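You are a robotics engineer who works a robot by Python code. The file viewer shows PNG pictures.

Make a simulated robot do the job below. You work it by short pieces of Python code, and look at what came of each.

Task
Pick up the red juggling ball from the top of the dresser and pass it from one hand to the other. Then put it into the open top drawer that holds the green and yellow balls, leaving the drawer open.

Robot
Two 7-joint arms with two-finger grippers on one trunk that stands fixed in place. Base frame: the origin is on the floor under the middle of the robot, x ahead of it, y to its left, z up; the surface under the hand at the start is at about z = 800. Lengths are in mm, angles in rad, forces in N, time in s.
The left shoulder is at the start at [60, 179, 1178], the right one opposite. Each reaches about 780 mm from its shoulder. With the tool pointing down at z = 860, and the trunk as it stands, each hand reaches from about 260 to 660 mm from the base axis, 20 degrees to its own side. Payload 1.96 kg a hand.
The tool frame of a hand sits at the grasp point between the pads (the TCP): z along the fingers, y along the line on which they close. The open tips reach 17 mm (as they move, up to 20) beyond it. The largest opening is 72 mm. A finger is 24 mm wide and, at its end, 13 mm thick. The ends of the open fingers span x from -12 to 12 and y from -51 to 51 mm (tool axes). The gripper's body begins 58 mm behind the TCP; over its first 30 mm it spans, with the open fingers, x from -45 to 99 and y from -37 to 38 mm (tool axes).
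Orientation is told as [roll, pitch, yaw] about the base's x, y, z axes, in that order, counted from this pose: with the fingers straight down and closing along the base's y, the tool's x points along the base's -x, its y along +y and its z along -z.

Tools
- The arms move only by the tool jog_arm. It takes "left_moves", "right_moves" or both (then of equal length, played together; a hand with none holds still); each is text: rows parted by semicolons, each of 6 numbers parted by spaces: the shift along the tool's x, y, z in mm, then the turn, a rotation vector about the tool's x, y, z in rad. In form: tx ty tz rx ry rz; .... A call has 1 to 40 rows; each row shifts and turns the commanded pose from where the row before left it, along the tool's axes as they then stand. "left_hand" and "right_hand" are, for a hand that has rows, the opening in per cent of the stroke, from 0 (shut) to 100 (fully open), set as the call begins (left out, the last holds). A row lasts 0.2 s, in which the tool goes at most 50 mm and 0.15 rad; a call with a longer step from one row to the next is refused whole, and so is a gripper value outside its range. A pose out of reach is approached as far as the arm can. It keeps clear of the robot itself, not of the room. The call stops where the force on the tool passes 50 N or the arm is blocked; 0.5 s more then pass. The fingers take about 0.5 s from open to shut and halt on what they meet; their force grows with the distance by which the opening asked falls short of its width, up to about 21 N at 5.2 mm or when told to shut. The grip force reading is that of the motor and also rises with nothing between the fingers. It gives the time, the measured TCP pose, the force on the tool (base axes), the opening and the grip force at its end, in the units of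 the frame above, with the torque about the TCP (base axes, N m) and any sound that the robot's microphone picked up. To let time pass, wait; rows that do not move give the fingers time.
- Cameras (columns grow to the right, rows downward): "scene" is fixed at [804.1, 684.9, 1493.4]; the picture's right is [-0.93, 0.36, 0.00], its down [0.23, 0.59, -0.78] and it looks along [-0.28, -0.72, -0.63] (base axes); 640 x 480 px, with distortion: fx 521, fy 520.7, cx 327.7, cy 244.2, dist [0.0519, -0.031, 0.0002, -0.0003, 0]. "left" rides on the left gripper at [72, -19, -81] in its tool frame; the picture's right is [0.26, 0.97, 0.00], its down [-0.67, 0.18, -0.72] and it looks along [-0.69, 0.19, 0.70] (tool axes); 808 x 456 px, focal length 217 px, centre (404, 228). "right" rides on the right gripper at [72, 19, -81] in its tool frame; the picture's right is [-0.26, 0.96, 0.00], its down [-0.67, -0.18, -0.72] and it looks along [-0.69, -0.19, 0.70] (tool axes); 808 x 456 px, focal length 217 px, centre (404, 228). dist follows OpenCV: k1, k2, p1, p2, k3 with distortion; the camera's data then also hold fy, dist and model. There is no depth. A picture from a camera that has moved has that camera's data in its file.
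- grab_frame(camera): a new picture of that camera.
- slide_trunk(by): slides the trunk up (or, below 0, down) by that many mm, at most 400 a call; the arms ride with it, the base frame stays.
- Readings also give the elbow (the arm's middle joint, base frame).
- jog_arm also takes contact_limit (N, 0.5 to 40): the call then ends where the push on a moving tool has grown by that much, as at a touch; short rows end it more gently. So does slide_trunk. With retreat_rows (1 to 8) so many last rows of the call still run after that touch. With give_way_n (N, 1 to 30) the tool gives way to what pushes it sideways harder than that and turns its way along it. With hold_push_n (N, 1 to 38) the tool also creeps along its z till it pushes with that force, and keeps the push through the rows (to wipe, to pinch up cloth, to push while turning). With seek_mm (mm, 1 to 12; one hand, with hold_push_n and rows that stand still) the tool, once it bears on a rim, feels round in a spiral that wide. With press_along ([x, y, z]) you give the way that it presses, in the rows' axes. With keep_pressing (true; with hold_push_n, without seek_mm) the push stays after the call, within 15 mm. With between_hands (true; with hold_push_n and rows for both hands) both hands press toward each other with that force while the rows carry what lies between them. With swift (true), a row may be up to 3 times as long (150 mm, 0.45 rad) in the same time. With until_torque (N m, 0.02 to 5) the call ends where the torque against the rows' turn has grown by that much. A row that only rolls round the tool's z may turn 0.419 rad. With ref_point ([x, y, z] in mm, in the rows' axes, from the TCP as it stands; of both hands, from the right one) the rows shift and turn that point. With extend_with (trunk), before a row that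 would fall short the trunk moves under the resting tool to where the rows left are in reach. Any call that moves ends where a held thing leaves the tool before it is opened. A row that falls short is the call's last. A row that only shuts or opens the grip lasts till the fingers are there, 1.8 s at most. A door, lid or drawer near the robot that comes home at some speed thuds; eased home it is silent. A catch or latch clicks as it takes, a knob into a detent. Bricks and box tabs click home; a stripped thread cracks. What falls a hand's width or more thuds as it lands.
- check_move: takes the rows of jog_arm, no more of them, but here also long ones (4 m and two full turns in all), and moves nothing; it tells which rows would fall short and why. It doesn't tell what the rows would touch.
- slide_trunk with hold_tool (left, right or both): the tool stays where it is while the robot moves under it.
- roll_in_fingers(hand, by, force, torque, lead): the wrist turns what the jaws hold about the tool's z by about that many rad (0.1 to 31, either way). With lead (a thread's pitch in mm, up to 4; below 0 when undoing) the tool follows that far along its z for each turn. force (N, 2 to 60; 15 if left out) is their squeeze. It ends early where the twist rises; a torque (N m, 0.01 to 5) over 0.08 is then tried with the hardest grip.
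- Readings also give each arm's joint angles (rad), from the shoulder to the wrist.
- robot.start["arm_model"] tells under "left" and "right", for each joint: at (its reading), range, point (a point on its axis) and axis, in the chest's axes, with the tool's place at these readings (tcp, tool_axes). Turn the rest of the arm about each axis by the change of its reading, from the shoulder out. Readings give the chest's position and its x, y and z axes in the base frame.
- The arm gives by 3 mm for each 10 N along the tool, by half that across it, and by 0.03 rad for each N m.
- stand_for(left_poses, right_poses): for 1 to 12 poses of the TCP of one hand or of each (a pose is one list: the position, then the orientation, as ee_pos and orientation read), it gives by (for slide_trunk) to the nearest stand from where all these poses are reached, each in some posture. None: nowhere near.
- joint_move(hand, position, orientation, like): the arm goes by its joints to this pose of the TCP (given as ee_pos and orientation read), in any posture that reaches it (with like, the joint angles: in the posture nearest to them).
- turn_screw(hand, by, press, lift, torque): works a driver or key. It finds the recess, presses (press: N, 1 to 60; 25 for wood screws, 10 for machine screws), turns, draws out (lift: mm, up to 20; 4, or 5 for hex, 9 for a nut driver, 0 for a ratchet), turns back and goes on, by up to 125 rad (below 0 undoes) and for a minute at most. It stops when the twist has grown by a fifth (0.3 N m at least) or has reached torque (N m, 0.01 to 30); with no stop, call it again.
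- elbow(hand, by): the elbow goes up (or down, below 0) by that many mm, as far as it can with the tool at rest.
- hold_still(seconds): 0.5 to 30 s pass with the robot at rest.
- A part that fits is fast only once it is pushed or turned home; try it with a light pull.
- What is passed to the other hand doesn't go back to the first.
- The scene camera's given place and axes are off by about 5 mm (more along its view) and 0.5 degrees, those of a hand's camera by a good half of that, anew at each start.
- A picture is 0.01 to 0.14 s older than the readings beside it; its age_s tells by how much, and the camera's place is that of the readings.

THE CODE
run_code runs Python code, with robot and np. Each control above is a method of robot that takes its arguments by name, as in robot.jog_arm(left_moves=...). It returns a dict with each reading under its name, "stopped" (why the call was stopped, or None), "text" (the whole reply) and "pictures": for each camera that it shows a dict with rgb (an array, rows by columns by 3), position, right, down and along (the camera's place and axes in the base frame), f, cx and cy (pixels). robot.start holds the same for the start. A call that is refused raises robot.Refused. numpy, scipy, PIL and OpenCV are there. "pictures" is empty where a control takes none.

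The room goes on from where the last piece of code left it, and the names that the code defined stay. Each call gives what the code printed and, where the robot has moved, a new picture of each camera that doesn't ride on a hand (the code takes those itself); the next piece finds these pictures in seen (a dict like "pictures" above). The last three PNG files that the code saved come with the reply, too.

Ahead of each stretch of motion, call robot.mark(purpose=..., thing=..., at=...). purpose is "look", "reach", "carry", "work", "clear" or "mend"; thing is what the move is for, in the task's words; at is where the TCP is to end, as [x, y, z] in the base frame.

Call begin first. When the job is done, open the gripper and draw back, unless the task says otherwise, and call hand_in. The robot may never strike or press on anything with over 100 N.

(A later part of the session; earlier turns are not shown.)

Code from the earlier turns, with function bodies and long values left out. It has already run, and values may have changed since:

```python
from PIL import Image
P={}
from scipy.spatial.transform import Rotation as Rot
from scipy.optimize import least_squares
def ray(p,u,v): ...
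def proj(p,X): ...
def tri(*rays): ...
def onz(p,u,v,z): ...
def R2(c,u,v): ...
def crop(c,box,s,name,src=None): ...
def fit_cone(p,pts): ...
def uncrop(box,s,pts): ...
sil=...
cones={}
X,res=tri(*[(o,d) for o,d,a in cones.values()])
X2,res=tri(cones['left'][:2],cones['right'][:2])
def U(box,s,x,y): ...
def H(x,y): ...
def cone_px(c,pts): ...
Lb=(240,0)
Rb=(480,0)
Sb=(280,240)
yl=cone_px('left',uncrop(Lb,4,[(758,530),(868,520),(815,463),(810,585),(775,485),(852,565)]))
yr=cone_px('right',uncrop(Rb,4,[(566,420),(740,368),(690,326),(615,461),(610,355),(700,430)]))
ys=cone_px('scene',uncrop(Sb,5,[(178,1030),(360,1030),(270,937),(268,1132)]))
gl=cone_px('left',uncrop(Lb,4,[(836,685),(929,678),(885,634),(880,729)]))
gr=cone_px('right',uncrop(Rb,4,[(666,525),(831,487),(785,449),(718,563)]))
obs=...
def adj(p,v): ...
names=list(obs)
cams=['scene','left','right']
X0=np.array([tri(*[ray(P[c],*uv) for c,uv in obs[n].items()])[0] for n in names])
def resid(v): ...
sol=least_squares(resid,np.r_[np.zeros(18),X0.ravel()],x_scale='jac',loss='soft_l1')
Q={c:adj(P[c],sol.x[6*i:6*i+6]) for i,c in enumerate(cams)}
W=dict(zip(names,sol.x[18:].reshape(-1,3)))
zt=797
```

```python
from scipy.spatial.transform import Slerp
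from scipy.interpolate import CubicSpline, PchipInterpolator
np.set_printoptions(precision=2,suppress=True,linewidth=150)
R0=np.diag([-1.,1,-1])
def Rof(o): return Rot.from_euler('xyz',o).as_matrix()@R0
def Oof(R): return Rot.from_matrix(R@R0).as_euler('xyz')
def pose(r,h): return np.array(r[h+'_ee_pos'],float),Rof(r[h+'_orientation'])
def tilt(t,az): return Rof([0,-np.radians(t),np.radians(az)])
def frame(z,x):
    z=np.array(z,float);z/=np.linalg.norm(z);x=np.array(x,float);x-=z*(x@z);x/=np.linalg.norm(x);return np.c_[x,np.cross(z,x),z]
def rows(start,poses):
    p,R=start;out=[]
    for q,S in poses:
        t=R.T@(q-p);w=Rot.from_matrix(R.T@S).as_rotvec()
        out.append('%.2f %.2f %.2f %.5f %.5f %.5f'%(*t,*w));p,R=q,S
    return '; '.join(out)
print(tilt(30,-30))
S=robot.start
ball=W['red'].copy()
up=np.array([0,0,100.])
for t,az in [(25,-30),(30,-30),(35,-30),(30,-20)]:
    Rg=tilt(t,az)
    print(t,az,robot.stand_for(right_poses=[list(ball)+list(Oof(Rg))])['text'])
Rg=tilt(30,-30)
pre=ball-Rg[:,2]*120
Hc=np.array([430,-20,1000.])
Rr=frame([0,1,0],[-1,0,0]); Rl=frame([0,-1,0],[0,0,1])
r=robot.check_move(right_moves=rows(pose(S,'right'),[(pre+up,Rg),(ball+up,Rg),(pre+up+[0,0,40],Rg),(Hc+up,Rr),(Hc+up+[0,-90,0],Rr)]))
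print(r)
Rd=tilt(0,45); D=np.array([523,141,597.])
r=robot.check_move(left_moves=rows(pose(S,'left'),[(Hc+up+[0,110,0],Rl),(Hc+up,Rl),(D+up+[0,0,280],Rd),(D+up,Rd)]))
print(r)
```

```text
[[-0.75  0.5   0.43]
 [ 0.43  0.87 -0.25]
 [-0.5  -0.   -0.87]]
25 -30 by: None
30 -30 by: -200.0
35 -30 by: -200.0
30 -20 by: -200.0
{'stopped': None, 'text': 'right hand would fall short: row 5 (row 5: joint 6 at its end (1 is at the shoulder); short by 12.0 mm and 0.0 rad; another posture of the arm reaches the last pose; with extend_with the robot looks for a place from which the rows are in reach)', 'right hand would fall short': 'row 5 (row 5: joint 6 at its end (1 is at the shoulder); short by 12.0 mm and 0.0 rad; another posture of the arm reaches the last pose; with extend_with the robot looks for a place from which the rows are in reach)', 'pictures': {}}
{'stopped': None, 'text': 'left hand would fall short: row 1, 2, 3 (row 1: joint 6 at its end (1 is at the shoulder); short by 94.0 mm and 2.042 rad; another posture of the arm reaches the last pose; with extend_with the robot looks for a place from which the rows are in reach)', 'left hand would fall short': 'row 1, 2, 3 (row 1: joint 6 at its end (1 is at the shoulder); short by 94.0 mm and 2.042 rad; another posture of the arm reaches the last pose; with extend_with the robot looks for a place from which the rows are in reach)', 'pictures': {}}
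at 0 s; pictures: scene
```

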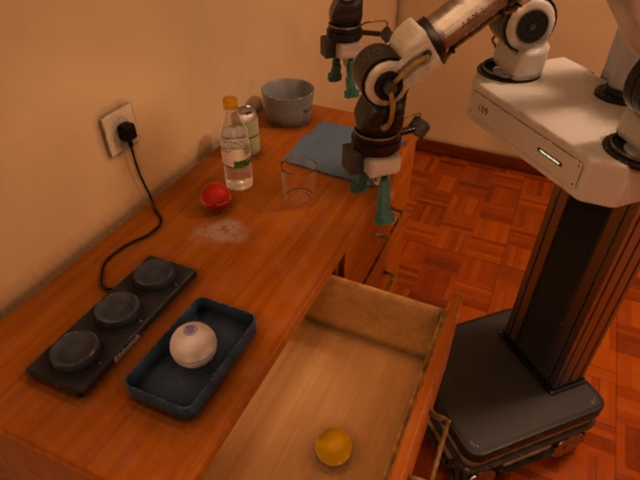

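```python
AM=S['arm_model']; CH=np.array(S['chest position'])
def fk(h,q,dz=0):
    m=AM[h];R=np.eye(3);t=np.zeros(3);pts=[]
    for i in range(7):
        p=np.array(m['point'][i]);a=np.array(m['axis'][i]);a=a/np.linalg.norm(a)
        pts.append(R@p+t)
        Ri=Rot.from_rotvec(a*(q[i]-m['at'][i])).as_matrix()
        t=t+R@(p-Ri@p);R=R@Ri
    off=CH+[0,0,dz]
    return R@np.array(m['tcp'])+t+off,R@np.array(m['tool_axes']).T,np.array(pts)+off
def ik(h,p,R,q0,dz=0,marg=0.08,w=2.0):
    rg=np.array(AM[h]['range']);lo=rg[:,0]+marg;hi=rg[:,1]-marg
    def f(q):
        a,B,_=fk(h,q,dz);return np.r_[a-p,200*Rot.from_matrix(B@R.T).as_rotvec(),w*(q-q0)]
    s=least_squares(f,np.clip(q0,lo+1e-3,hi-1e-3),bounds=(lo,hi))
    return s.x,np.linalg.norm(s.fun[:6])
qR=np.array(AM['right']['at']);qL=np.array(AM['left']['at'])
for dz in (0,-100,-150):
  for t,az in [(30,-30),(35,-30),(40,-30),(35,-20)]:
    q,e=ik('right',ball,tilt(t,az),qR,dz);print(dz,t,az,q,round(e,1),fk('right',q,dz)[2][3])
for dz in (-100,-150,-200):
  for t in (0,10):
    q,e=ik('left',D,Rot.from_euler('y',-np.radians(t)).as_matrix()@Rd,qL,dz);print('L',dz,t,q,round(e,1),fk('left',q,dz)[2][3])
dz=-130
qg,_=ik('right',ball,tilt(33,-30),qR,dz)
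for x in (350,420,490):
  for z in (950,1020):
    for fw,dn in ((0,0),(0,12),(12,0)):
        Hc=np.array([x,0,z]);a=np.tan(np.radians(fw));b=np.tan(np.radians(dn))
        Rr=frame([a,1,-b],[-1,0,0]);Rl=frame([a,-1,-b],[0,0,1])
        q,e=ik('right',Hc,Rr,qg,dz);q2,e2=ik('left',Hc,Rl,qL,dz)
        print(x,z,fw,dn,q,round(e,1),fk('right',q,dz)[2][3].round(),q2,round(e2,1))
```

```text
0 30 -30 [ 0.05  1.63 -0.26  0.51 -0.01  0.54  0.55] 0.3 [ 327.4  -202.26 1127.82]
0 35 -30 [-0.02  1.58 -0.38  0.68  0.07  0.37  0.59] 0.1 [ 330.81 -185.1  1143.63]
0 40 -30 [-0.11  1.58 -0.52  0.79  0.19  0.24  0.61] 0.1 [ 330.89 -165.68 1146.43]
0 35 -20 [ 0.05  1.53 -0.23  0.76  0.12  0.28  0.25] 0.1 [ 331.28 -201.13 1156.45]
-100 30 -30 [ 0.    1.28 -0.27  0.87  0.03  0.54  0.48] 0.1 [ 328.69 -189.29 1124.96]
-100 35 -30 [-0.07  1.25 -0.36  0.98  0.08  0.4   0.5 ] 0.1 [ 327.33 -173.5  1132.78]
-100 40 -30 [-0.15  1.25 -0.47  1.07  0.17  0.27  0.49] 0.1 [ 326.04 -155.27 1134.19]
-100 35 -20 [ 0.03  1.2  -0.22  1.03  0.11  0.33  0.21] 0.1 [ 324.44 -195.35 1143.52]
-150 30 -30 [ 0.    1.15 -0.26  0.93  0.01  0.6   0.46] 0.1 [ 321.01 -188.81 1107.07]
-150 35 -30 [-0.06  1.12 -0.34  1.04  0.04  0.46  0.49] 0.1 [ 318.38 -174.09 1115.62]
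-150 40 -30 [-0.15  1.12 -0.45  1.13  0.11  0.33  0.49] 0.1 [ 316.5  -156.57 1118.35]
-150 35 -20 [ 0.04  1.08 -0.21  1.09  0.07  0.39  0.21] 0.1 [ 314.36 -195.08 1125.41]
L -100 0 [-0.14  1.62 -0.11  0.97  0.2   0.56  0.76] 0.1 [ 326.81  143.46 1031.53]
L -100 10 [-0.16  1.54 -0.11  1.19  0.31  0.26  0.66] 0.0 [ 328.8   137.71 1052.58]
L -150 0 [-0.16  1.42 -0.12  1.18  0.22  0.55  0.74] 0.0 [ 330.08  139.1  1034.07]
L -150 10 [-0.17  1.35 -0.11  1.37  0.32  0.26  0.64] 0.0 [ 328.51  135.78 1052.36]
L -200 0 [-0.17  1.25 -0.13  1.33  0.22  0.57  0.73] 0.0 [ 324.73  137.07 1029.79]
L -200 10 [-0.18  1.19 -0.12  1.51  0.31  0.29  0.64] 0.0 [ 320.23  134.34 1047.19]
350 950 0 0 [ 1.32  1.64  1.25  2.29  0.02  0.58 -0.35] 0.1 [ 161. -430. 1018.] [1.03 1.05 0.98 2.29 0.98 0.88 0.46] 0.0
350 950 0 12 [ 1.28  1.44  1.32  2.33 -0.02  0.51 -0.18] 0.1 [ 169. -427. 1076.] [0.94 0.76 0.94 2.33 1.09 0.88 0.5 ] 0.1
350 950 12 0 [ 1.45  1.76  1.22  2.44 -0.18  0.33 -0.22] 0.1 [ 125. -436.  985.] [1.02 0.94 0.92 2.44 1.37 0.88 0.13] 0.1
350 1020 0 0 [ 1.34  1.58  1.47  2.35  0.03  0.56 -0.13] 0.1 [ 155. -434. 1043.] [1.2  0.92 1.24 2.35 1.   0.88 0.66] 0.1
350 1020 0 12 [1.34 1.36 1.55 2.36 0.01 0.56 0.03] 0.1 [ 156. -428. 1105.] [1.23 0.67 1.31 2.36 1.02 0.88 0.78] 0.1
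350 1020 12 0 [ 1.43  1.65  1.47  2.49 -0.12  0.31 -0.01] 3.6 [ 132. -440. 1024.] [1.23 0.77 1.22 2.49 1.38 0.88 0.38] 3.6
420 950 0 0 [ 1.11  1.58  1.27  2.01  0.19  0.7  -0.42] 0.1 [ 210. -406. 1036.] [0.94 1.19 1.03 2.01 0.81 0.88 0.7 ] 0.0
420 950 0 12 [ 1.09  1.38  1.29  2.05  0.16  0.63 -0.28] 0.1 [ 214. -400. 1091.] [0.84 0.91 0.93 2.05 0.93 0.88 0.72] 0.0
420 950 12 0 [ 1.25  1.74  1.32  2.17 -0.04  0.41 -0.27] 0.1 [ 176. -419.  993.] [0.9  1.01 0.91 2.17 1.29 0.88 0.33] 0.1
420 1020 0 0 [ 1.15  1.49  1.45  2.06  0.2   0.68 -0.23] 0.1 [ 202. -411. 1065.] [1.04 1.06 1.2  2.06 0.85 0.88 0.85] 0.0
420 1020 0 12 [ 1.14  1.27  1.46  2.07  0.18  0.67 -0.11] 0.1 [ 200. -400. 1125.] [1.01 0.82 1.17 2.07 0.86 0.88 0.94] 0.1
420 1020 12 0 [ 1.25  1.62  1.49  2.23 -0.02  0.38 -0.08] 0.1 [ 178. -424. 1032.] [1.03 0.83 1.11 2.23 1.32 0.88 0.51] 0.1
490 950 0 0 [ 0.88  1.45  1.19  1.69  0.44  0.87 -0.53] 0.1 [ 258. -366. 1068.] [0.87 1.43 1.17 1.69 0.47 0.88 1.03] 0.2
490 950 0 12 [ 0.85  1.26  1.15  1.72  0.41  0.81 -0.42] 0.1 [ 258. -354. 1116.] [0.77 1.13 1.   1.72 0.65 0.88 0.99] 0.1
490 950 12 0 [ 1.05  1.67  1.34  1.88  0.15  0.53 -0.36] 0.1 [ 224. -394. 1012.] [0.78 1.11 0.91 1.88 1.16 0.88 0.54] 0.0
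490 1020 0 0 [ 0.93  1.34  1.32  1.74  0.45  0.85 -0.38] 0.1 [ 247. -371. 1101.] [0.91 1.28 1.27 1.74 0.55 0.88 1.13] 0.1
490 1020 0 12 [ 0.89  1.11  1.24  1.74  0.47  0.85 -0.31] 0.1 [ 241. -350. 1158.] [0.87 1.05 1.19 1.74 0.57 0.88 1.2 ] 0.1
490 1020 12 0 [ 1.06  1.55  1.48  1.93  0.16  0.51 -0.2 ] 0.1 [ 222. -398. 1050.] [0.86 0.94 1.03 1.93 1.19 0.88 0.69] 0.0
at 0 s; pictures: none, as the robot has not moved
```

```python
def boxes(h,w):
    sy=19 if h=='right' else -19
    B=[((-13,13),(w/2,w/2+16),(-58,20)),((-13,13),(-w/2-16,-w/2),(-58,20)),((-13,13),(-40,40),(-58,-38)),
       ((-46,46),(-42,42),(-200,-58)),((46,105),(sy-22,sy+22),(-120,-60))]
    return np.array(B,float)
def samp(B,st=6):
    out=[]
    for b in B:
        g=[np.linspace(a,c,max(2,int((c-a)/st)+1)) for a,c in b]
        G=np.array(np.meshgrid(*g,indexing='ij')).reshape(3,-1).T
        on=np.any((np.abs(G-b[:,0])<1e-6)|(np.abs(G-b[:,1])<1e-6),axis=1);out.append(G[on])
    return np.vstack(out)
BR=boxes('right',72);SL=samp(boxes('left',72))
def clear(pr,Rr,pl,Rl):
    X=(SL@Rl.T+pl-pr)@Rr
    return min(np.linalg.norm(np.maximum(np.maximum(b[:,0]-X,X-b[:,1]),0),axis=1).min() for b in BR)
def hand(sgn,fw,dn,al):
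    fw,dn,al=np.radians([fw,dn,al])
    z=np.array([np.sin(fw)*np.cos(dn),sgn*np.cos(fw)*np.cos(dn),-np.sin(dn)])
    return frame(z,[-np.cos(al),0,np.sin(al)])
for fw,dn in [(0,0),(10,10),(15,10),(15,15),(20,10),(20,0),(25,0),(0,20),(20,20)]:
    out=[]
    for ar in (-45,-20,0,20,45,70,90):
        best=max(((clear(np.zeros(3),hand(1,fw,dn,ar),np.zeros(3),hand(-1,fw,dn,ar+da)),da) for da in (70,80,90,100,110,-70,-80,-90,-100,-110)))
        out.append((ar,best[1],round(best[0])))
    print(fw,dn,out)
```

```text
0 0 [(-45, 90, 29), (-20, -90, 29), (0, 90, 29), (20, 90, 29), (45, 90, 29), (70, 90, 29), (90, 90, 29)]
10 10 [(-45, -90, 10), (-20, -100, 11), (0, 80, 14), (20, 80, 12), (45, -90, 10), (70, -80, 12), (90, -80, 14)]
15 10 [(-45, 90, 4), (-20, -100, 8), (0, 80, 9), (20, 70, 6), (45, 100, 5), (70, 100, 10), (90, 100, 7)]
15 15 [(-45, 90, 1), (-20, -90, 2), (0, -90, 7), (20, 70, 5), (45, -110, 0), (70, -70, 5), (90, 100, 7)]
20 10 [(-45, 90, 1), (-20, 90, 5), (0, 70, 4), (20, 110, 0), (45, 110, 1), (70, 100, 6), (90, -90, 2)]
20 0 [(-45, 90, 8), (-20, 70, 5), (0, 90, 2), (20, 110, 5), (45, -90, 8), (70, 90, 3), (90, 90, 2)]
25 0 [(-45, 90, 3), (-20, 110, 0), (0, 110, 0), (20, 110, 0), (45, -90, 3), (70, 110, 0), (90, 110, 0)]
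0 20 [(-45, -90, 8), (-20, 90, 3), (0, 90, 2), (20, 90, 3), (45, 90, 8), (70, 70, 5), (90, 90, 2)]
20 20 [(-45, 110, 0), (-20, 110, 0), (0, 90, 1), (20, 110, 0), (45, 110, 0), (70, 110, 0), (90, 100, 1)]
at 0 s; pictures: none, as the robot has not moved
```

```python
import time
up=np.array([0,0,120.])
Rg=tilt(30,-30);pre=ball-Rg[:,2]*120
t0=time.time()
for Hc in ([420,0,1010],[420,-60,1010],[480,-30,1010]):
  Hc=np.array(Hc,float)
  for fw,dn in [(0,0),(10,10),(15,0)]:
    o=[]
    for al in (-45,0,45,90):
        Rl=hand(-1,fw,dn,al)
        r=robot.check_move(left_moves=rows(pose(S,'left'),[(Hc+up-Rl[:,2]*80,Rl),(Hc+up,Rl),(D+up+[0,0,280],Rd),(D+up,Rd)]))
        o.append('L%d:'%al+('ok' if 'short' not in r['text'] else r['text'].split('short: ')[1][:12]))
    for al in (-45,0,45,90):
        Rr=hand(1,fw,dn,al)
        r=robot.check_move(right_moves=rows(pose(S,'right'),[(pre+up,Rg),(ball+up,Rg),(pre+up+[0,0,40],Rg),(Hc+up,Rr),(Hc+up-Rr[:,2]*80,Rr)]))
        o.append('R%d:'%al+('ok' if 'short' not in r['text'] else r['text'].split('short: ')[1][:12]))
    print(Hc,fw,dn,o,round(time.time()-t0))
```

```text
[ 420.    0. 1010.] 0 0 ['L-45:ok', 'L0:ok', 'L45:row 1, 2, 3 ', 'L90:row 1, 2, 3 ', 'R-45:ok', 'R0:ok', 'R45:ok', 'R90:row 4, 5 (ro'] 2
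[ 420.    0. 1010.] 10 10 ['L-45:ok', 'L0:ok', 'L45:row 1 (row 1', 'L90:row 1, 2, 3 ', 'R-45:ok', 'R0:ok', 'R45:ok', 'R90:row 4 (row 4'] 3
[ 420.    0. 1010.] 15 0 ['L-45:ok', 'L0:ok', 'L45:row 1 (row 1', 'L90:row 1, 2, 3 ', 'R-45:ok', 'R0:ok', 'R45:ok', 'R90:row 4 (row 4'] 5
[ 420.  -60. 1010.] 0 0 ['L-45:ok', 'L0:ok', 'L45:row 1, 2, 3 ', 'L90:row 1, 2, 3 ', 'R-45:row 5 (row 5', 'R0:row 5 (row 5', 'R45:row 5 (row 5', 'R90:row 4, 5 (ro'] 7
[ 420.  -60. 1010.] 10 10 ['L-45:ok', 'L0:ok', 'L45:row 1 (row 1', 'L90:row 1, 2, 3 ', 'R-45:ok', 'R0:ok', 'R45:ok', 'R90:row 4, 5 (ro'] 8
[ 420.  -60. 1010.] 15 0 ['L-45:ok', 'L0:ok', 'L45:row 1 (row 1', 'L90:row 1, 2, 3 ', 'R-45:ok', 'R0:ok', 'R45:ok', 'R90:row 4, 5 (ro'] 10
[ 480.  -30. 1010.] 0 0 ['L-45:ok', 'L0:ok', 'L45:row 1, 2, 3 ', 'L90:row 1, 2, 3 ', 'R-45:row 5 (row 5', 'R0:row 5 (row 5', 'R45:row 4, 5 (ro', 'R90:row 4, 5 (ro'] 12
[ 480.  -30. 1010.] 10 10 ['L-45:ok', 'L0:ok', 'L45:row 1, 2 (ro', 'L90:row 1, 2, 3 ', 'R-45:ok', 'R0:ok', 'R45:ok', 'R90:row 4, 5 (ro'] 13
[ 480.  -30. 1010.] 15 0 ['L-45:ok', 'L0:ok', 'L45:row 1 (row 1', 'L90:row 1, 2, 3 ', 'R-45:ok', 'R0:ok', 'R45:ok', 'R90:row 4, 5 (ro'] 15
at 0 s; pictures: scene
```

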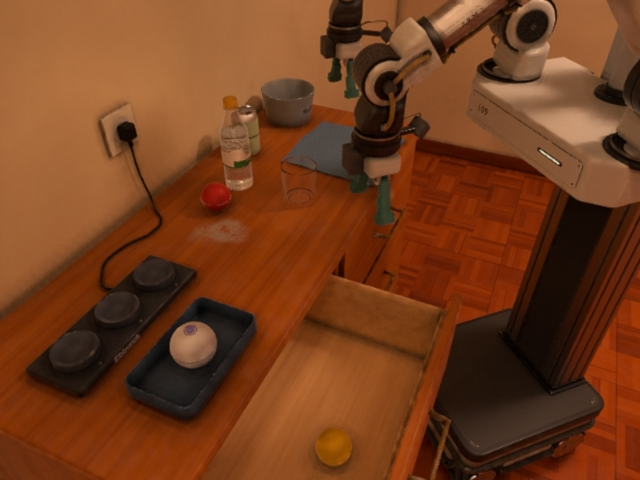

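```python
def sd(s,d,z): return np.array([(s+d)/2**.5,(s-d)/2**.5,z])
def SD(p): return np.array([(p[0]+p[1])/2**.5,(p[0]-p[1])/2**.5,p[2]])
Hc=np.array([420,0,1060.])
Rr=hand(1,5,5,42);Rl=hand(-1,5,5,-48)
print('clear',clear(np.zeros(3),Rr,np.zeros(3),Rl))
for t,az in [(28,-30),(30,-30),(33,-30),(33,-35),(36,-35)]:
    Rg=tilt(t,az);pre=ball-Rg[:,2]*110
    r=robot.check_move(right_moves=rows(pose(S,'right'),[(pre,Rg),(ball,Rg),(ball+[8,-5,-8],Rg),(pre+[0,0,40],Rg),(Hc,Rr),(Hc-Rr[:,2]*80,Rr)]))
    Xs=samp(BR)@Rg.T+ball
    gl=np.hypot(Xs[:,0]-502,Xs[:,1]+264)-41; gl=np.hypot(np.maximum(gl,0),np.maximum(Xs[:,2]-888,0)).min()
    bo=(np.hypot(Xs[:,0]-617,Xs[:,1]+380)-33).min()
    print(t,az,r['text'][:150],'glass',round(gl),'bottle',round(bo),'minz',Xs[:,2].min().round(),ik('right',ball,Rg,qR)[0])
for s,d,t,yw in [(460,275,0,25),(460,275,8,25),(450,270,10,25),(470,275,12,25),(450,270,12,15)]:
    D=sd(s,d,597);Rd=Rot.from_euler('y',-np.radians(t)).as_matrix()@tilt(0,yw)
    r=robot.check_move(left_moves=rows(pose(S,'left'),[(Hc-Rl[:,2]*80,Rl),(Hc,Rl),(D+[0,0,260],Rd),(D,Rd),(D-[0,0,12],Rd)]))
    Xs=np.array([SD(x) for x in SL@Rd.T+D])
    print(s,d,t,yw,r['text'][:200],Xs.min(0),Xs.max(0),ik('left',D,Rd,qL)[0])
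```

```text
clear 19.556062692366307
28 -30 right hand would fall short: row 3 (row 3: the arm is stretched; short by 11.0 mm and 0.0 rad; another posture of the arm reaches the last pose; with  glass 29 bottle 25 minz 806.0 [ 0.09  1.69 -0.21  0.38 -0.04  0.63  0.53]
30 -30 right hand would fall short: row 3 (row 3: the arm is stretched; short by 6.0 mm and 0.0 rad; another posture of the arm reaches the last pose; with e glass 28 bottle 25 minz 806.0 [ 0.05  1.63 -0.26  0.51 -0.01  0.54  0.55]
33 -30 every row is in reach glass 27 bottle 25 minz 806.0 [ 0.01  1.59 -0.33  0.62  0.03  0.43  0.58]
33 -35 right hand would fall short: row 3 (row 3: the arm is stretched; short by 4.0 mm and 0.0 rad; another posture of the arm reaches the last pose; with e glass 40 bottle 26 minz 806.0 [-0.    1.63 -0.36  0.55 -0.02  0.5   0.73]
36 -35 every row is in reach glass 36 bottle 26 minz 806.0 [-0.06  1.61 -0.44  0.64  0.03  0.41  0.77]
460 275 0 25 left hand would fall short: row 4, 5 (row 4: the arm would meet the robot's body; short by 37.0 mm and 0.0 rad; the last pose is in reach with the trunk moved by -150.0 mm; with extend_with the robot  [347.31 219.8  577.  ] [517.59 330.2  797.  ] [-0.11  2.16 -0.02  0.24  0.02  0.7   0.54]
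460 275 8 25 left hand would fall short: row 4, 5 (row 4: the arm would meet the robot's body; short by 18.0 mm and 0.0 rad; the last pose is in reach with the trunk moved by -100.0 mm; with extend_with the robot  [336.04 200.53 572.5 ] [511.72 330.05 803.33] [-0.12  2.13 -0.04  0.33  0.03  0.54  0.56]
450 270 10 25 left hand would fall short: row 4, 5 (row 4: the arm would meet the robot's body; short by 10.0 mm and 0.0 rad; the last pose is in reach with the trunk moved by -100.0 mm; with extend_with the robot  [323.41 190.88 571.44] [500.21 325.4  804.28] [-0.16  1.99 -0.08  0.63  0.1   0.35  0.53]
470 275 12 25 left hand would fall short: row 4, 5 (row 4: the arm would meet the robot's body; short by 17.0 mm and 0.0 rad; the last pose is in reach with the trunk moved by -100.0 mm; with extend_with the robot  [340.87 191.32 570.42] [518.69 330.73 804.99] [-0.11  2.08 -0.06  0.45  0.06  0.41  0.53]
450 270 12 15 left hand would fall short: row 4, 5 (row 4: the arm would meet the robot's body; short by 4.0 mm and 0.0 rad; the last pose is in reach with the trunk moved by -100.0 mm; with extend_with the robot l [322.33 182.08 572.03] [501.79 324.07 804.13] [-0.15  1.97 -0.06  0.69  0.06  0.28  0.38]
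at 0 s; pictures: scene
```

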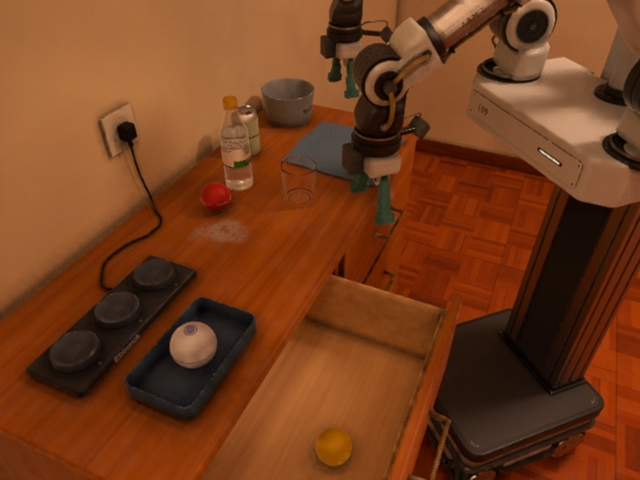

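```python
from PIL import ImageDraw
def toolcam(p,ps):
    t,R=ps;q=dict(p);q['position']=R.T@(p['position']-t)
    for k in ['right','down','along']: q[k]=R.T@p[k]
    return q
TC={h:toolcam(P[h],pose(S,h)) for h in ('left','right')}
for h in TC:
    print(h,[TC[h][k] for k in ('position','right','down','along')])
    box=(280,135,540,325);s=6
    a=np.clip((P[h]['rgb']/255.)**0.6*255,0,255).astype('uint8')
    im=Image.fromarray(a).crop(box);im=im.resize((im.width*s,im.height*s),Image.BICUBIC);d=ImageDraw.Draw(im)
    def pp(X): u=proj(TC[h],X);return ((u[0]+.5-box[0])*s,(u[1]+.5-box[1])*s)
    for sg in (1,-1):
        for z in (17,0,-17):
            pts=[(12,36*sg,z),(12,49*sg,z),(-12,49*sg,z),(-12,36*sg,z),(12,36*sg,z)]
            d.line([pp(x) for x in pts],fill=(255,255,0) if z==17 else (0,255,255),width=1)
    x,y=pp((0,0,0));d.ellipse((x-3,y-3,x+3,y+3),fill='white')
    im.save(h+'_f.png')
```

```text
left [array([ 71.78, -18.06, -80.19]), array([ 0.26,  0.97, -0.  ]), array([-0.67,  0.18, -0.72]), array([-0.69,  0.19,  0.7 ])]
right [array([ 71.22,  19.91, -82.43]), array([-0.26,  0.96,  0.  ]), array([-0.67, -0.18, -0.72]), array([-0.69, -0.19,  0.7 ])]
at 0 s; pictures: left_f.png, right_f.png
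```

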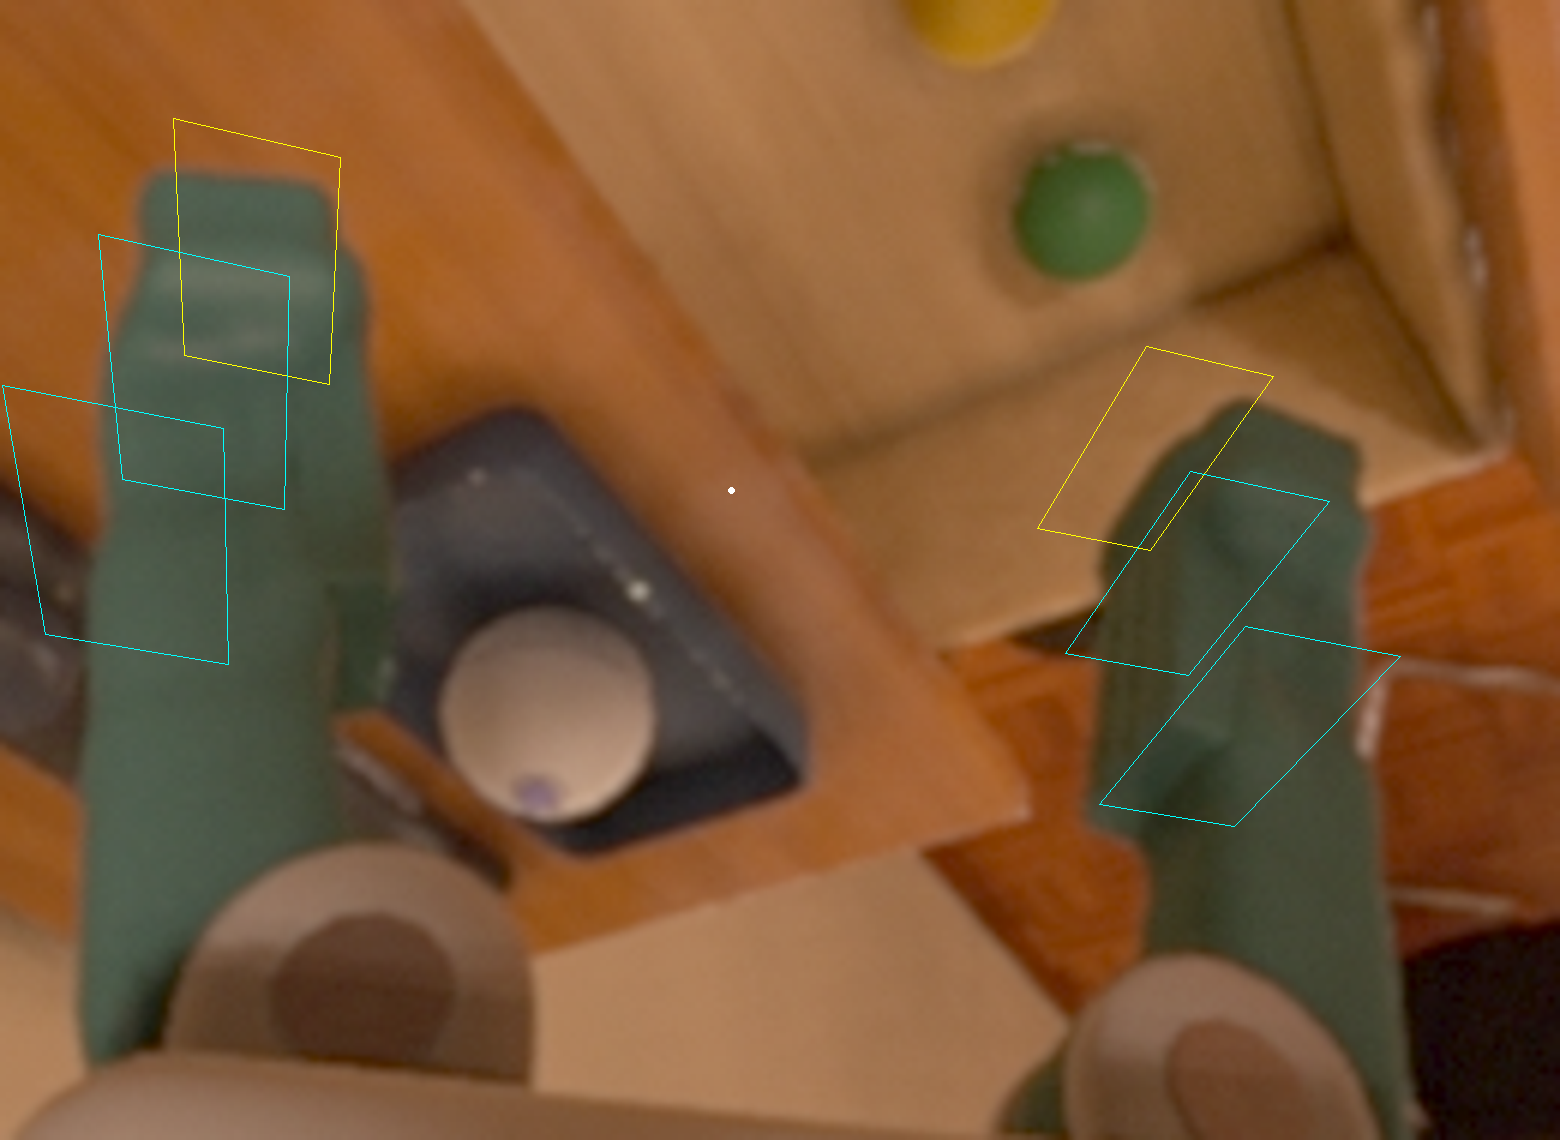

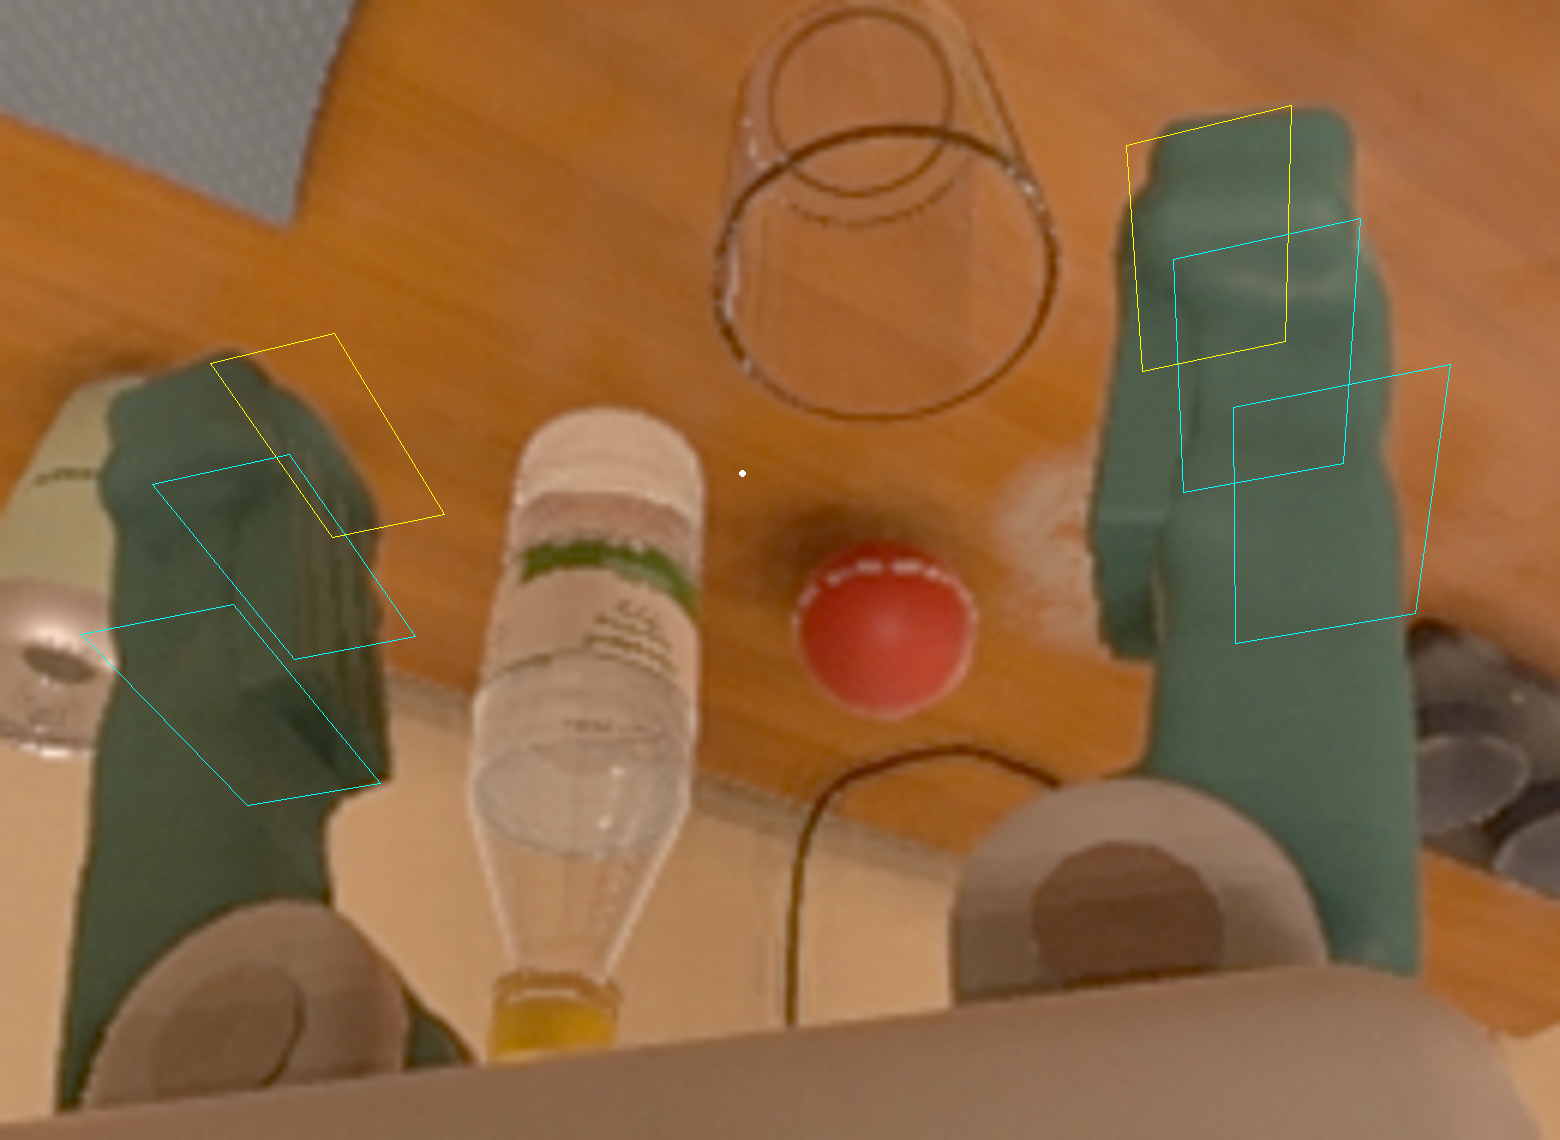

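```python
def mirror_pt(cam,uvp,uvm):
    o,d=ray(cam,*uvp);o2,d2=ray(cam,*uvm);M=np.array([1,-1,1]);return tri((o,d),(o2*M,d2*M))
fb=(280,135)
FE={'right':{'tip in':((1160,125),(235,350)),'tip out':((1345,112),(115,405)),'padrear +x':((1100,520),(292,680)),'padrear -x':((1105,650),(388,778)),'padback +x':((1165,515),(245,700)),'disc':((1127,925),(228,1035)),'padfront +x':((1125,215),(290,392))},
'left':{'tip in':((1240,400),(320,190)),'tip out':((1358,448),(148,175)),'padrear +x':((1185,728),(392,587)),'padrear -x':((1090,822),(385,705)),'padback +x':((1228,745),(330,582)),'disc':((1245,1092),(363,995)),'padfront +x':((1185,440),(360,268))}}
for h in FE:
    for n,(a,b) in FE[h].items(): print(h,n,mirror_pt(TC[h],U(fb,6,*a),U(fb,6,*b)))
def gam(p,box,s,name,g=0.55):
    a=np.clip((p['rgb']/255.)**g*255,0,255).astype('uint8');im=Image.fromarray(a).crop(box);im=im.resize((im.width*s,im.height*s),Image.BICUBIC);im.save(name);return im
# average several frames to cut the grain
def avg(c,n=5):
    L=[robot.grab_frame(camera=c)['pictures'][c] for i in range(n)];p=dict(L[-1]);p['rgb']=np.mean([x['rgb'] for x in L],0).round().astype('uint8');return p
pr=avg('right')
gam(pr,(280,180,370,330),9,'a.png',0.45);gam(pr,(430,140,530,310),8,'b.png',0.45)
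```

```text
right tip in (array([21.7 , 35.91,  1.96]), [0.1, 0.1])
right tip out (array([19.7 , 47.99,  1.37]), [0.1, 0.1])
right padrear +x (array([ 15.86,  25.72, -29.02]), [0.3, 0.3])
right padrear -x (array([  3.4 ,  25.23, -28.37]), [0.3, 0.3])
right padback +x (array([ 15.49,  29.26, -29.43]), [0.5, 0.5])
right disc (array([ 16.28,  22.3 , -53.66]), [0.1, 0.1])
right padfront +x (array([17.31, 32.76, -0.07]), [0.5, 0.5])
left tip in (array([22.36, 33.27, -4.15]), [0.0, 0.0])
left tip out (array([21.27, 43.59, -5.22]), [0.0, 0.0])
left padrear +x (array([ 18.95,  22.92, -33.81]), [0.1, 0.1])
left padrear -x (array([  7.29,  22.68, -32.89]), [0.2, 0.2])
left padback +x (array([ 18.4 ,  26.05, -33.89]), [0.2, 0.2])
left disc (array([ 19.49,  19.95, -55.89]), [0.1, 0.1])
left padfront +x (array([18.83, 30.08, -6.14]), [0.3, 0.3])
at 0 s; pictures: a.png, b.png
```

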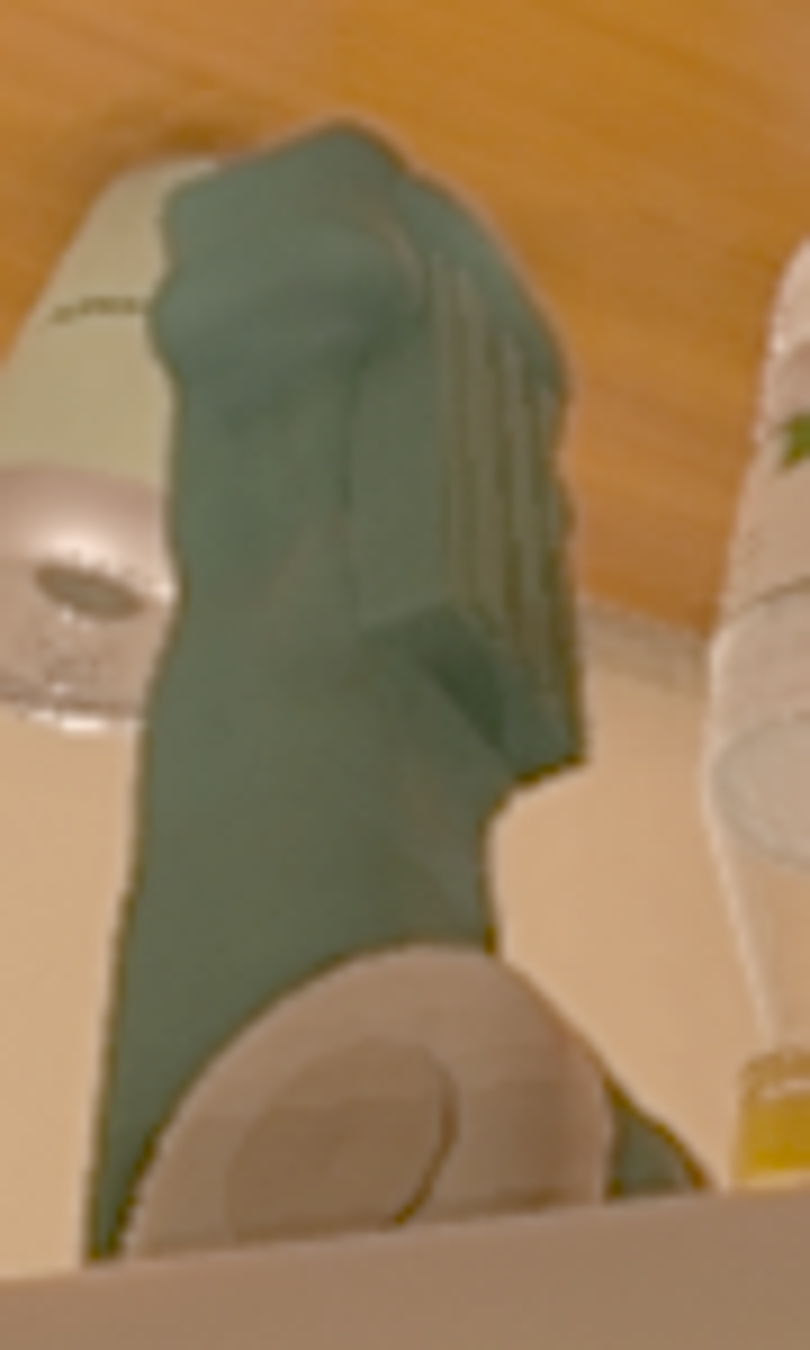

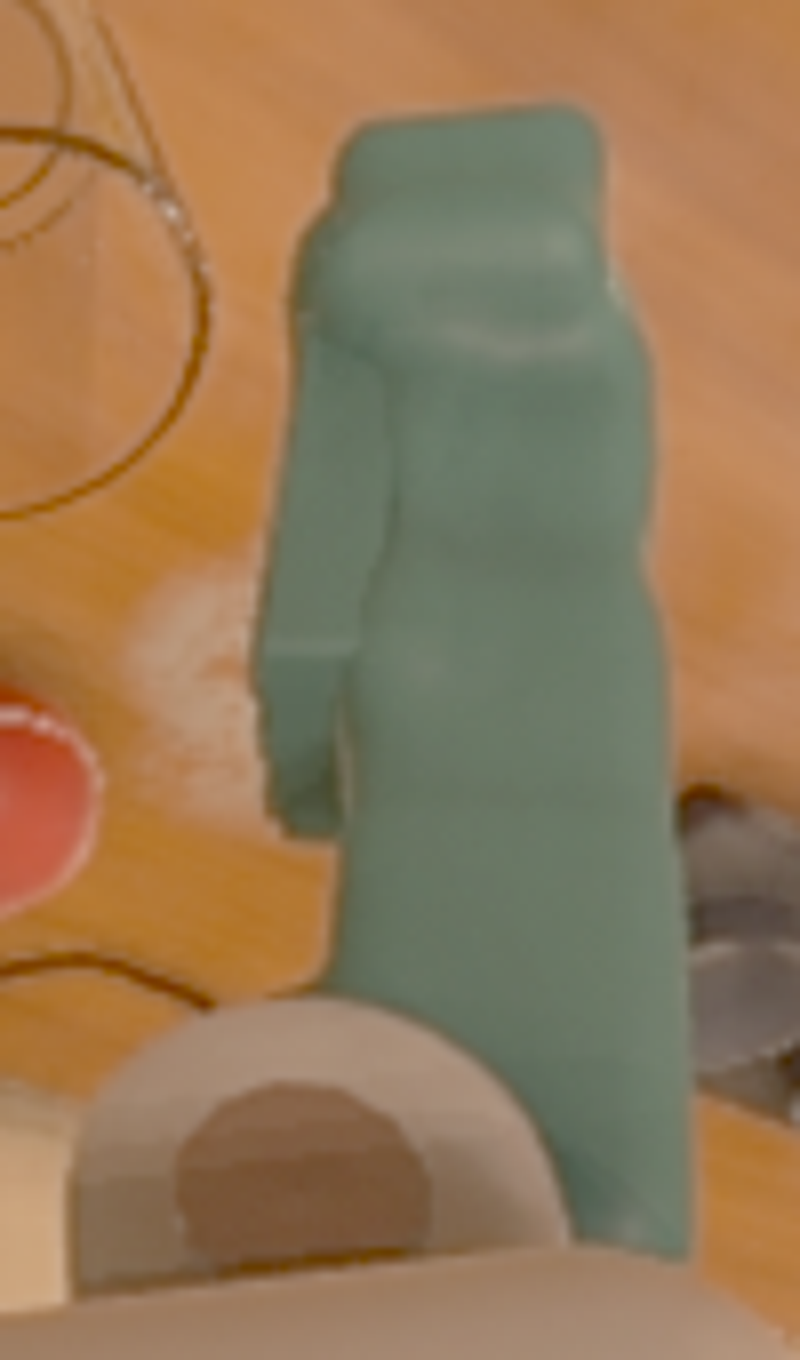

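```python
fn=list(FE['right'])
X0f=np.array([[9,39,15],[9,51,13],[7,29,-21],[-7,29,-21],[7,33,-22],[8,25,-49],[8,37,11]],float)
def rf(v):
    X=v[12:].reshape(-1,3);r=[]
    for i,h in enumerate(('left','right')):
        c=adj(TC[h],v[6*i:6*i+6])
        for n,x in zip(fn,X):
            a,b=FE[h][n];sg=1.5 if n in('tip in','tip out','padfront +x') else 0.8
            r+=list((proj(c,x)-U(fb,6,*a))/sg)+list((proj(c,x*[1,-1,1])-U(fb,6,*b))/sg)
        r+=list(v[6*i:6*i+3]/2.0)+list(v[6*i+3:6*i+6]/0.005)
    r+=[(X[2,0]+X[3,0])/1.0,(X[2,1]-X[3,1])/.5,(X[2,2]-X[3,2])/.5,(X[1,1]-50.5)/1.5,(X[0,2]-16)/2]
    return np.array(r)
sf=least_squares(rf,np.r_[np.zeros(12),X0f.ravel()],x_scale='jac')
print(sf.cost)
for i,h in enumerate(('left','right')): print(h,sf.x[6*i:6*i+3],np.degrees(sf.x[6*i+3:6*i+6]))
for n,x in zip(fn,sf.x[12:].reshape(-1,3)): print(n,x)
TCa={h:adj(TC[h],sf.x[6*i:6*i+6]) for i,h in enumerate(('left','right'))}

def path(start,way,vmax=38,wmax=0.12,n=None,ease=True,rot_span=(0,1)):
    """smooth path through waypoints [(p,R)], rotation slerped from start to last"""
    pts=np.array([start[0]]+[w[0] for w in way]);Rs=[start[1]]+[w[1] for w in way]
    u=np.r_[0,np.cumsum(np.maximum(np.linalg.norm(np.diff(pts,axis=0),axis=1),1e-3))];u/=u[-1]
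    cs=CubicSpline(u,pts,bc_type='natural') if len(pts)>2 else (lambda t: pts[0]+np.outer(np.atleast_1d(t),pts[1]-pts[0]))
    idx=[i for i,R in enumerate(Rs) if R is not None]
    sl=Slerp(u[idx],Rot.from_matrix([Rs[i] for i in idx]))
    def make(n):
        t=np.arange(1,n+1)/n
        if ease: t=0.35*t+0.65*(3*t*t-2*t**3)
        t=np.clip(t,0,1);return list(zip(cs(t),sl(t).as_matrix()))
    if n: return make(n)
    for n in range(2,41):
        L=make(n);A=[start]+L
        if all(np.linalg.norm(b[0]-a[0])<=vmax and Rot.from_matrix(a[1].T@b[1]).magnitude()<=wmax for a,b in zip(A,A[1:])): return L
    raise ValueError('too long')
SR=samp(BR)
def obst(L,Sx=SR):
    g=b=z=1e9
    for p,R in L:
        Xs=Sx@R.T+p
        g=min(g,np.hypot(np.maximum(np.hypot(Xs[:,0]-502,Xs[:,1]+264)-41,0),np.maximum(Xs[:,2]-888,0)).min())
        b=min(b,np.hypot(np.maximum(np.hypot(Xs[:,0]-617,Xs[:,1]+380)-33,0),np.maximum(Xs[:,2]-1015,0)).min());z=min(z,Xs[:,2].min())
    return dict(glass=round(g),bottle=round(b),minz=round(z))
Rg=tilt(35,-34);pre=ball-Rg[:,2]*80
st=pose(S,'right')
L=path(st,[(np.array([520,-242,1030.]),None),(ball-Rg[:,2]*150,Rg),(pre,Rg)])
print(len(L),obst(L),obst(path((pre,Rg),[(ball,Rg)])));print(np.array([p for p,R in L]))
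print(robot.check_move(right_moves=rows(st,L+[(ball+[3,-3,-3],Rg)]))['text'])
```

```text
14.786504894936844
left [ 0.41 -4.09  0.5 ] [0.02 0.06 0.01]
right [-3.1   1.87  1.2 ] [-0.27 -0.12  0.12]
tip in [11.61 40.78 14.3 ]
tip out [11.27 52.69 10.95]
padrear +x [  6.94  28.29 -22.24]
padrear -x [ -6.6   27.81 -21.81]
padback +x [  6.66  32.12 -22.77]
disc [  7.9   24.47 -49.76]
padfront +x [ 7.69 36.62 10.64]
12 {'glass': 35, 'bottle': 27, 'minz': 871} {'glass': 35, 'bottle': 26, 'minz': 806}
[[ 411.32 -266.77 1061.33]
 [ 431.3  -261.29 1057.35]
 [ 456.75 -254.67 1051.6 ]
 [ 486.07 -247.93 1043.25]
 [ 517.56 -242.34 1031.12]
 [ 549.4  -239.16 1014.16]
 [ 579.07 -239.23  993.08]
 [ 604.19 -242.8   969.61]
 [ 623.28 -249.44  945.87]
 [ 636.67 -257.55  924.16]
 [ 645.95 -264.81  906.71]
 [ 651.74 -269.73  895.25]]
every row is in reach
at 0 s; pictures: scene
```

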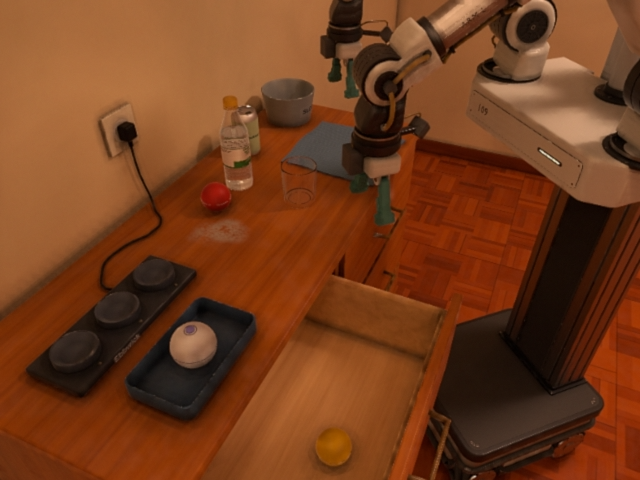

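```python
def show(r):
    print('stopped',r['stopped'],'t',r.get('clock'))
    for h in ('left','right'):
        if h+'_ee_pos' in r: print(h,r[h+'_ee_pos'],r[h+'_orientation'],'F',r[h+'_wrist_force'],'w',r[h+'_gripper_width'],'g',r[h+'_grasp_force'],'q',r[h+'_joint angles'],'el',r[h+'_elbow'])
    print(r.get('chest position'),[ (k,r[k]) for k in r if 'sound' in k])
robot.mark(purpose='reach',thing='red juggling ball',at=[float(x) for x in ball.round()])
r=robot.jog_arm(right_moves=rows(st,L),right_hand=100)
show(r);print(r['text'][-300:])
cmdR=L[-1]
p1=avg('right',3);r1=r
print([toolcam(p1,pose(r,'right'))[k] for k in ('position','right','down','along')])
gam(p1,(0,0,808,456),2,'a.png',0.8)
```

```text
stopped None t 3.5
left [507.4, 105.2, 1043.8] [0.0, 0.003, 0.002] F [-0.6, 0.0, -0.5] w 72.1 g 0.1 q [-0.147, 0.572, 0.021, 1.614, -0.014, 0.955, 0.175] el [232.7, 150.2, 1384.3]
right [649.5, -268.3, 897.2] [0.0, -0.614, -0.598] F [-0.6, -0.5, 0.6] w 72.1 g 0.1 q [-0.188, 1.187, -0.387, 1.251, -0.129, 0.248, 0.841] el [319.5, -142.7, 1248.2]
[3.2, 0.1, 1178.1] []
7, -0.387, 1.251, -0.129, 0.248, 0.841]
right_elbow: [319.5, -142.7, 1248.2]
right joints allow a turn about the tool's z of: [2.967, -4.538]
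trunk travel left (down, up): [-723.0, 267.0]
chest position: [3.2, 0.1, 1178.1]
chest axes: [[1.0, 0.0, -0.0027], [0.0, 1.0, 0.0002], [0.0027, -0.0002, 1.0]]
[array([ 72.41,  19.07, -81.75]), array([-0.26,  0.97, -0.  ]), array([-0.68, -0.18, -0.71]), array([-0.69, -0.19,  0.7 ])]
at 4 s; pictures: scene, a.png
```

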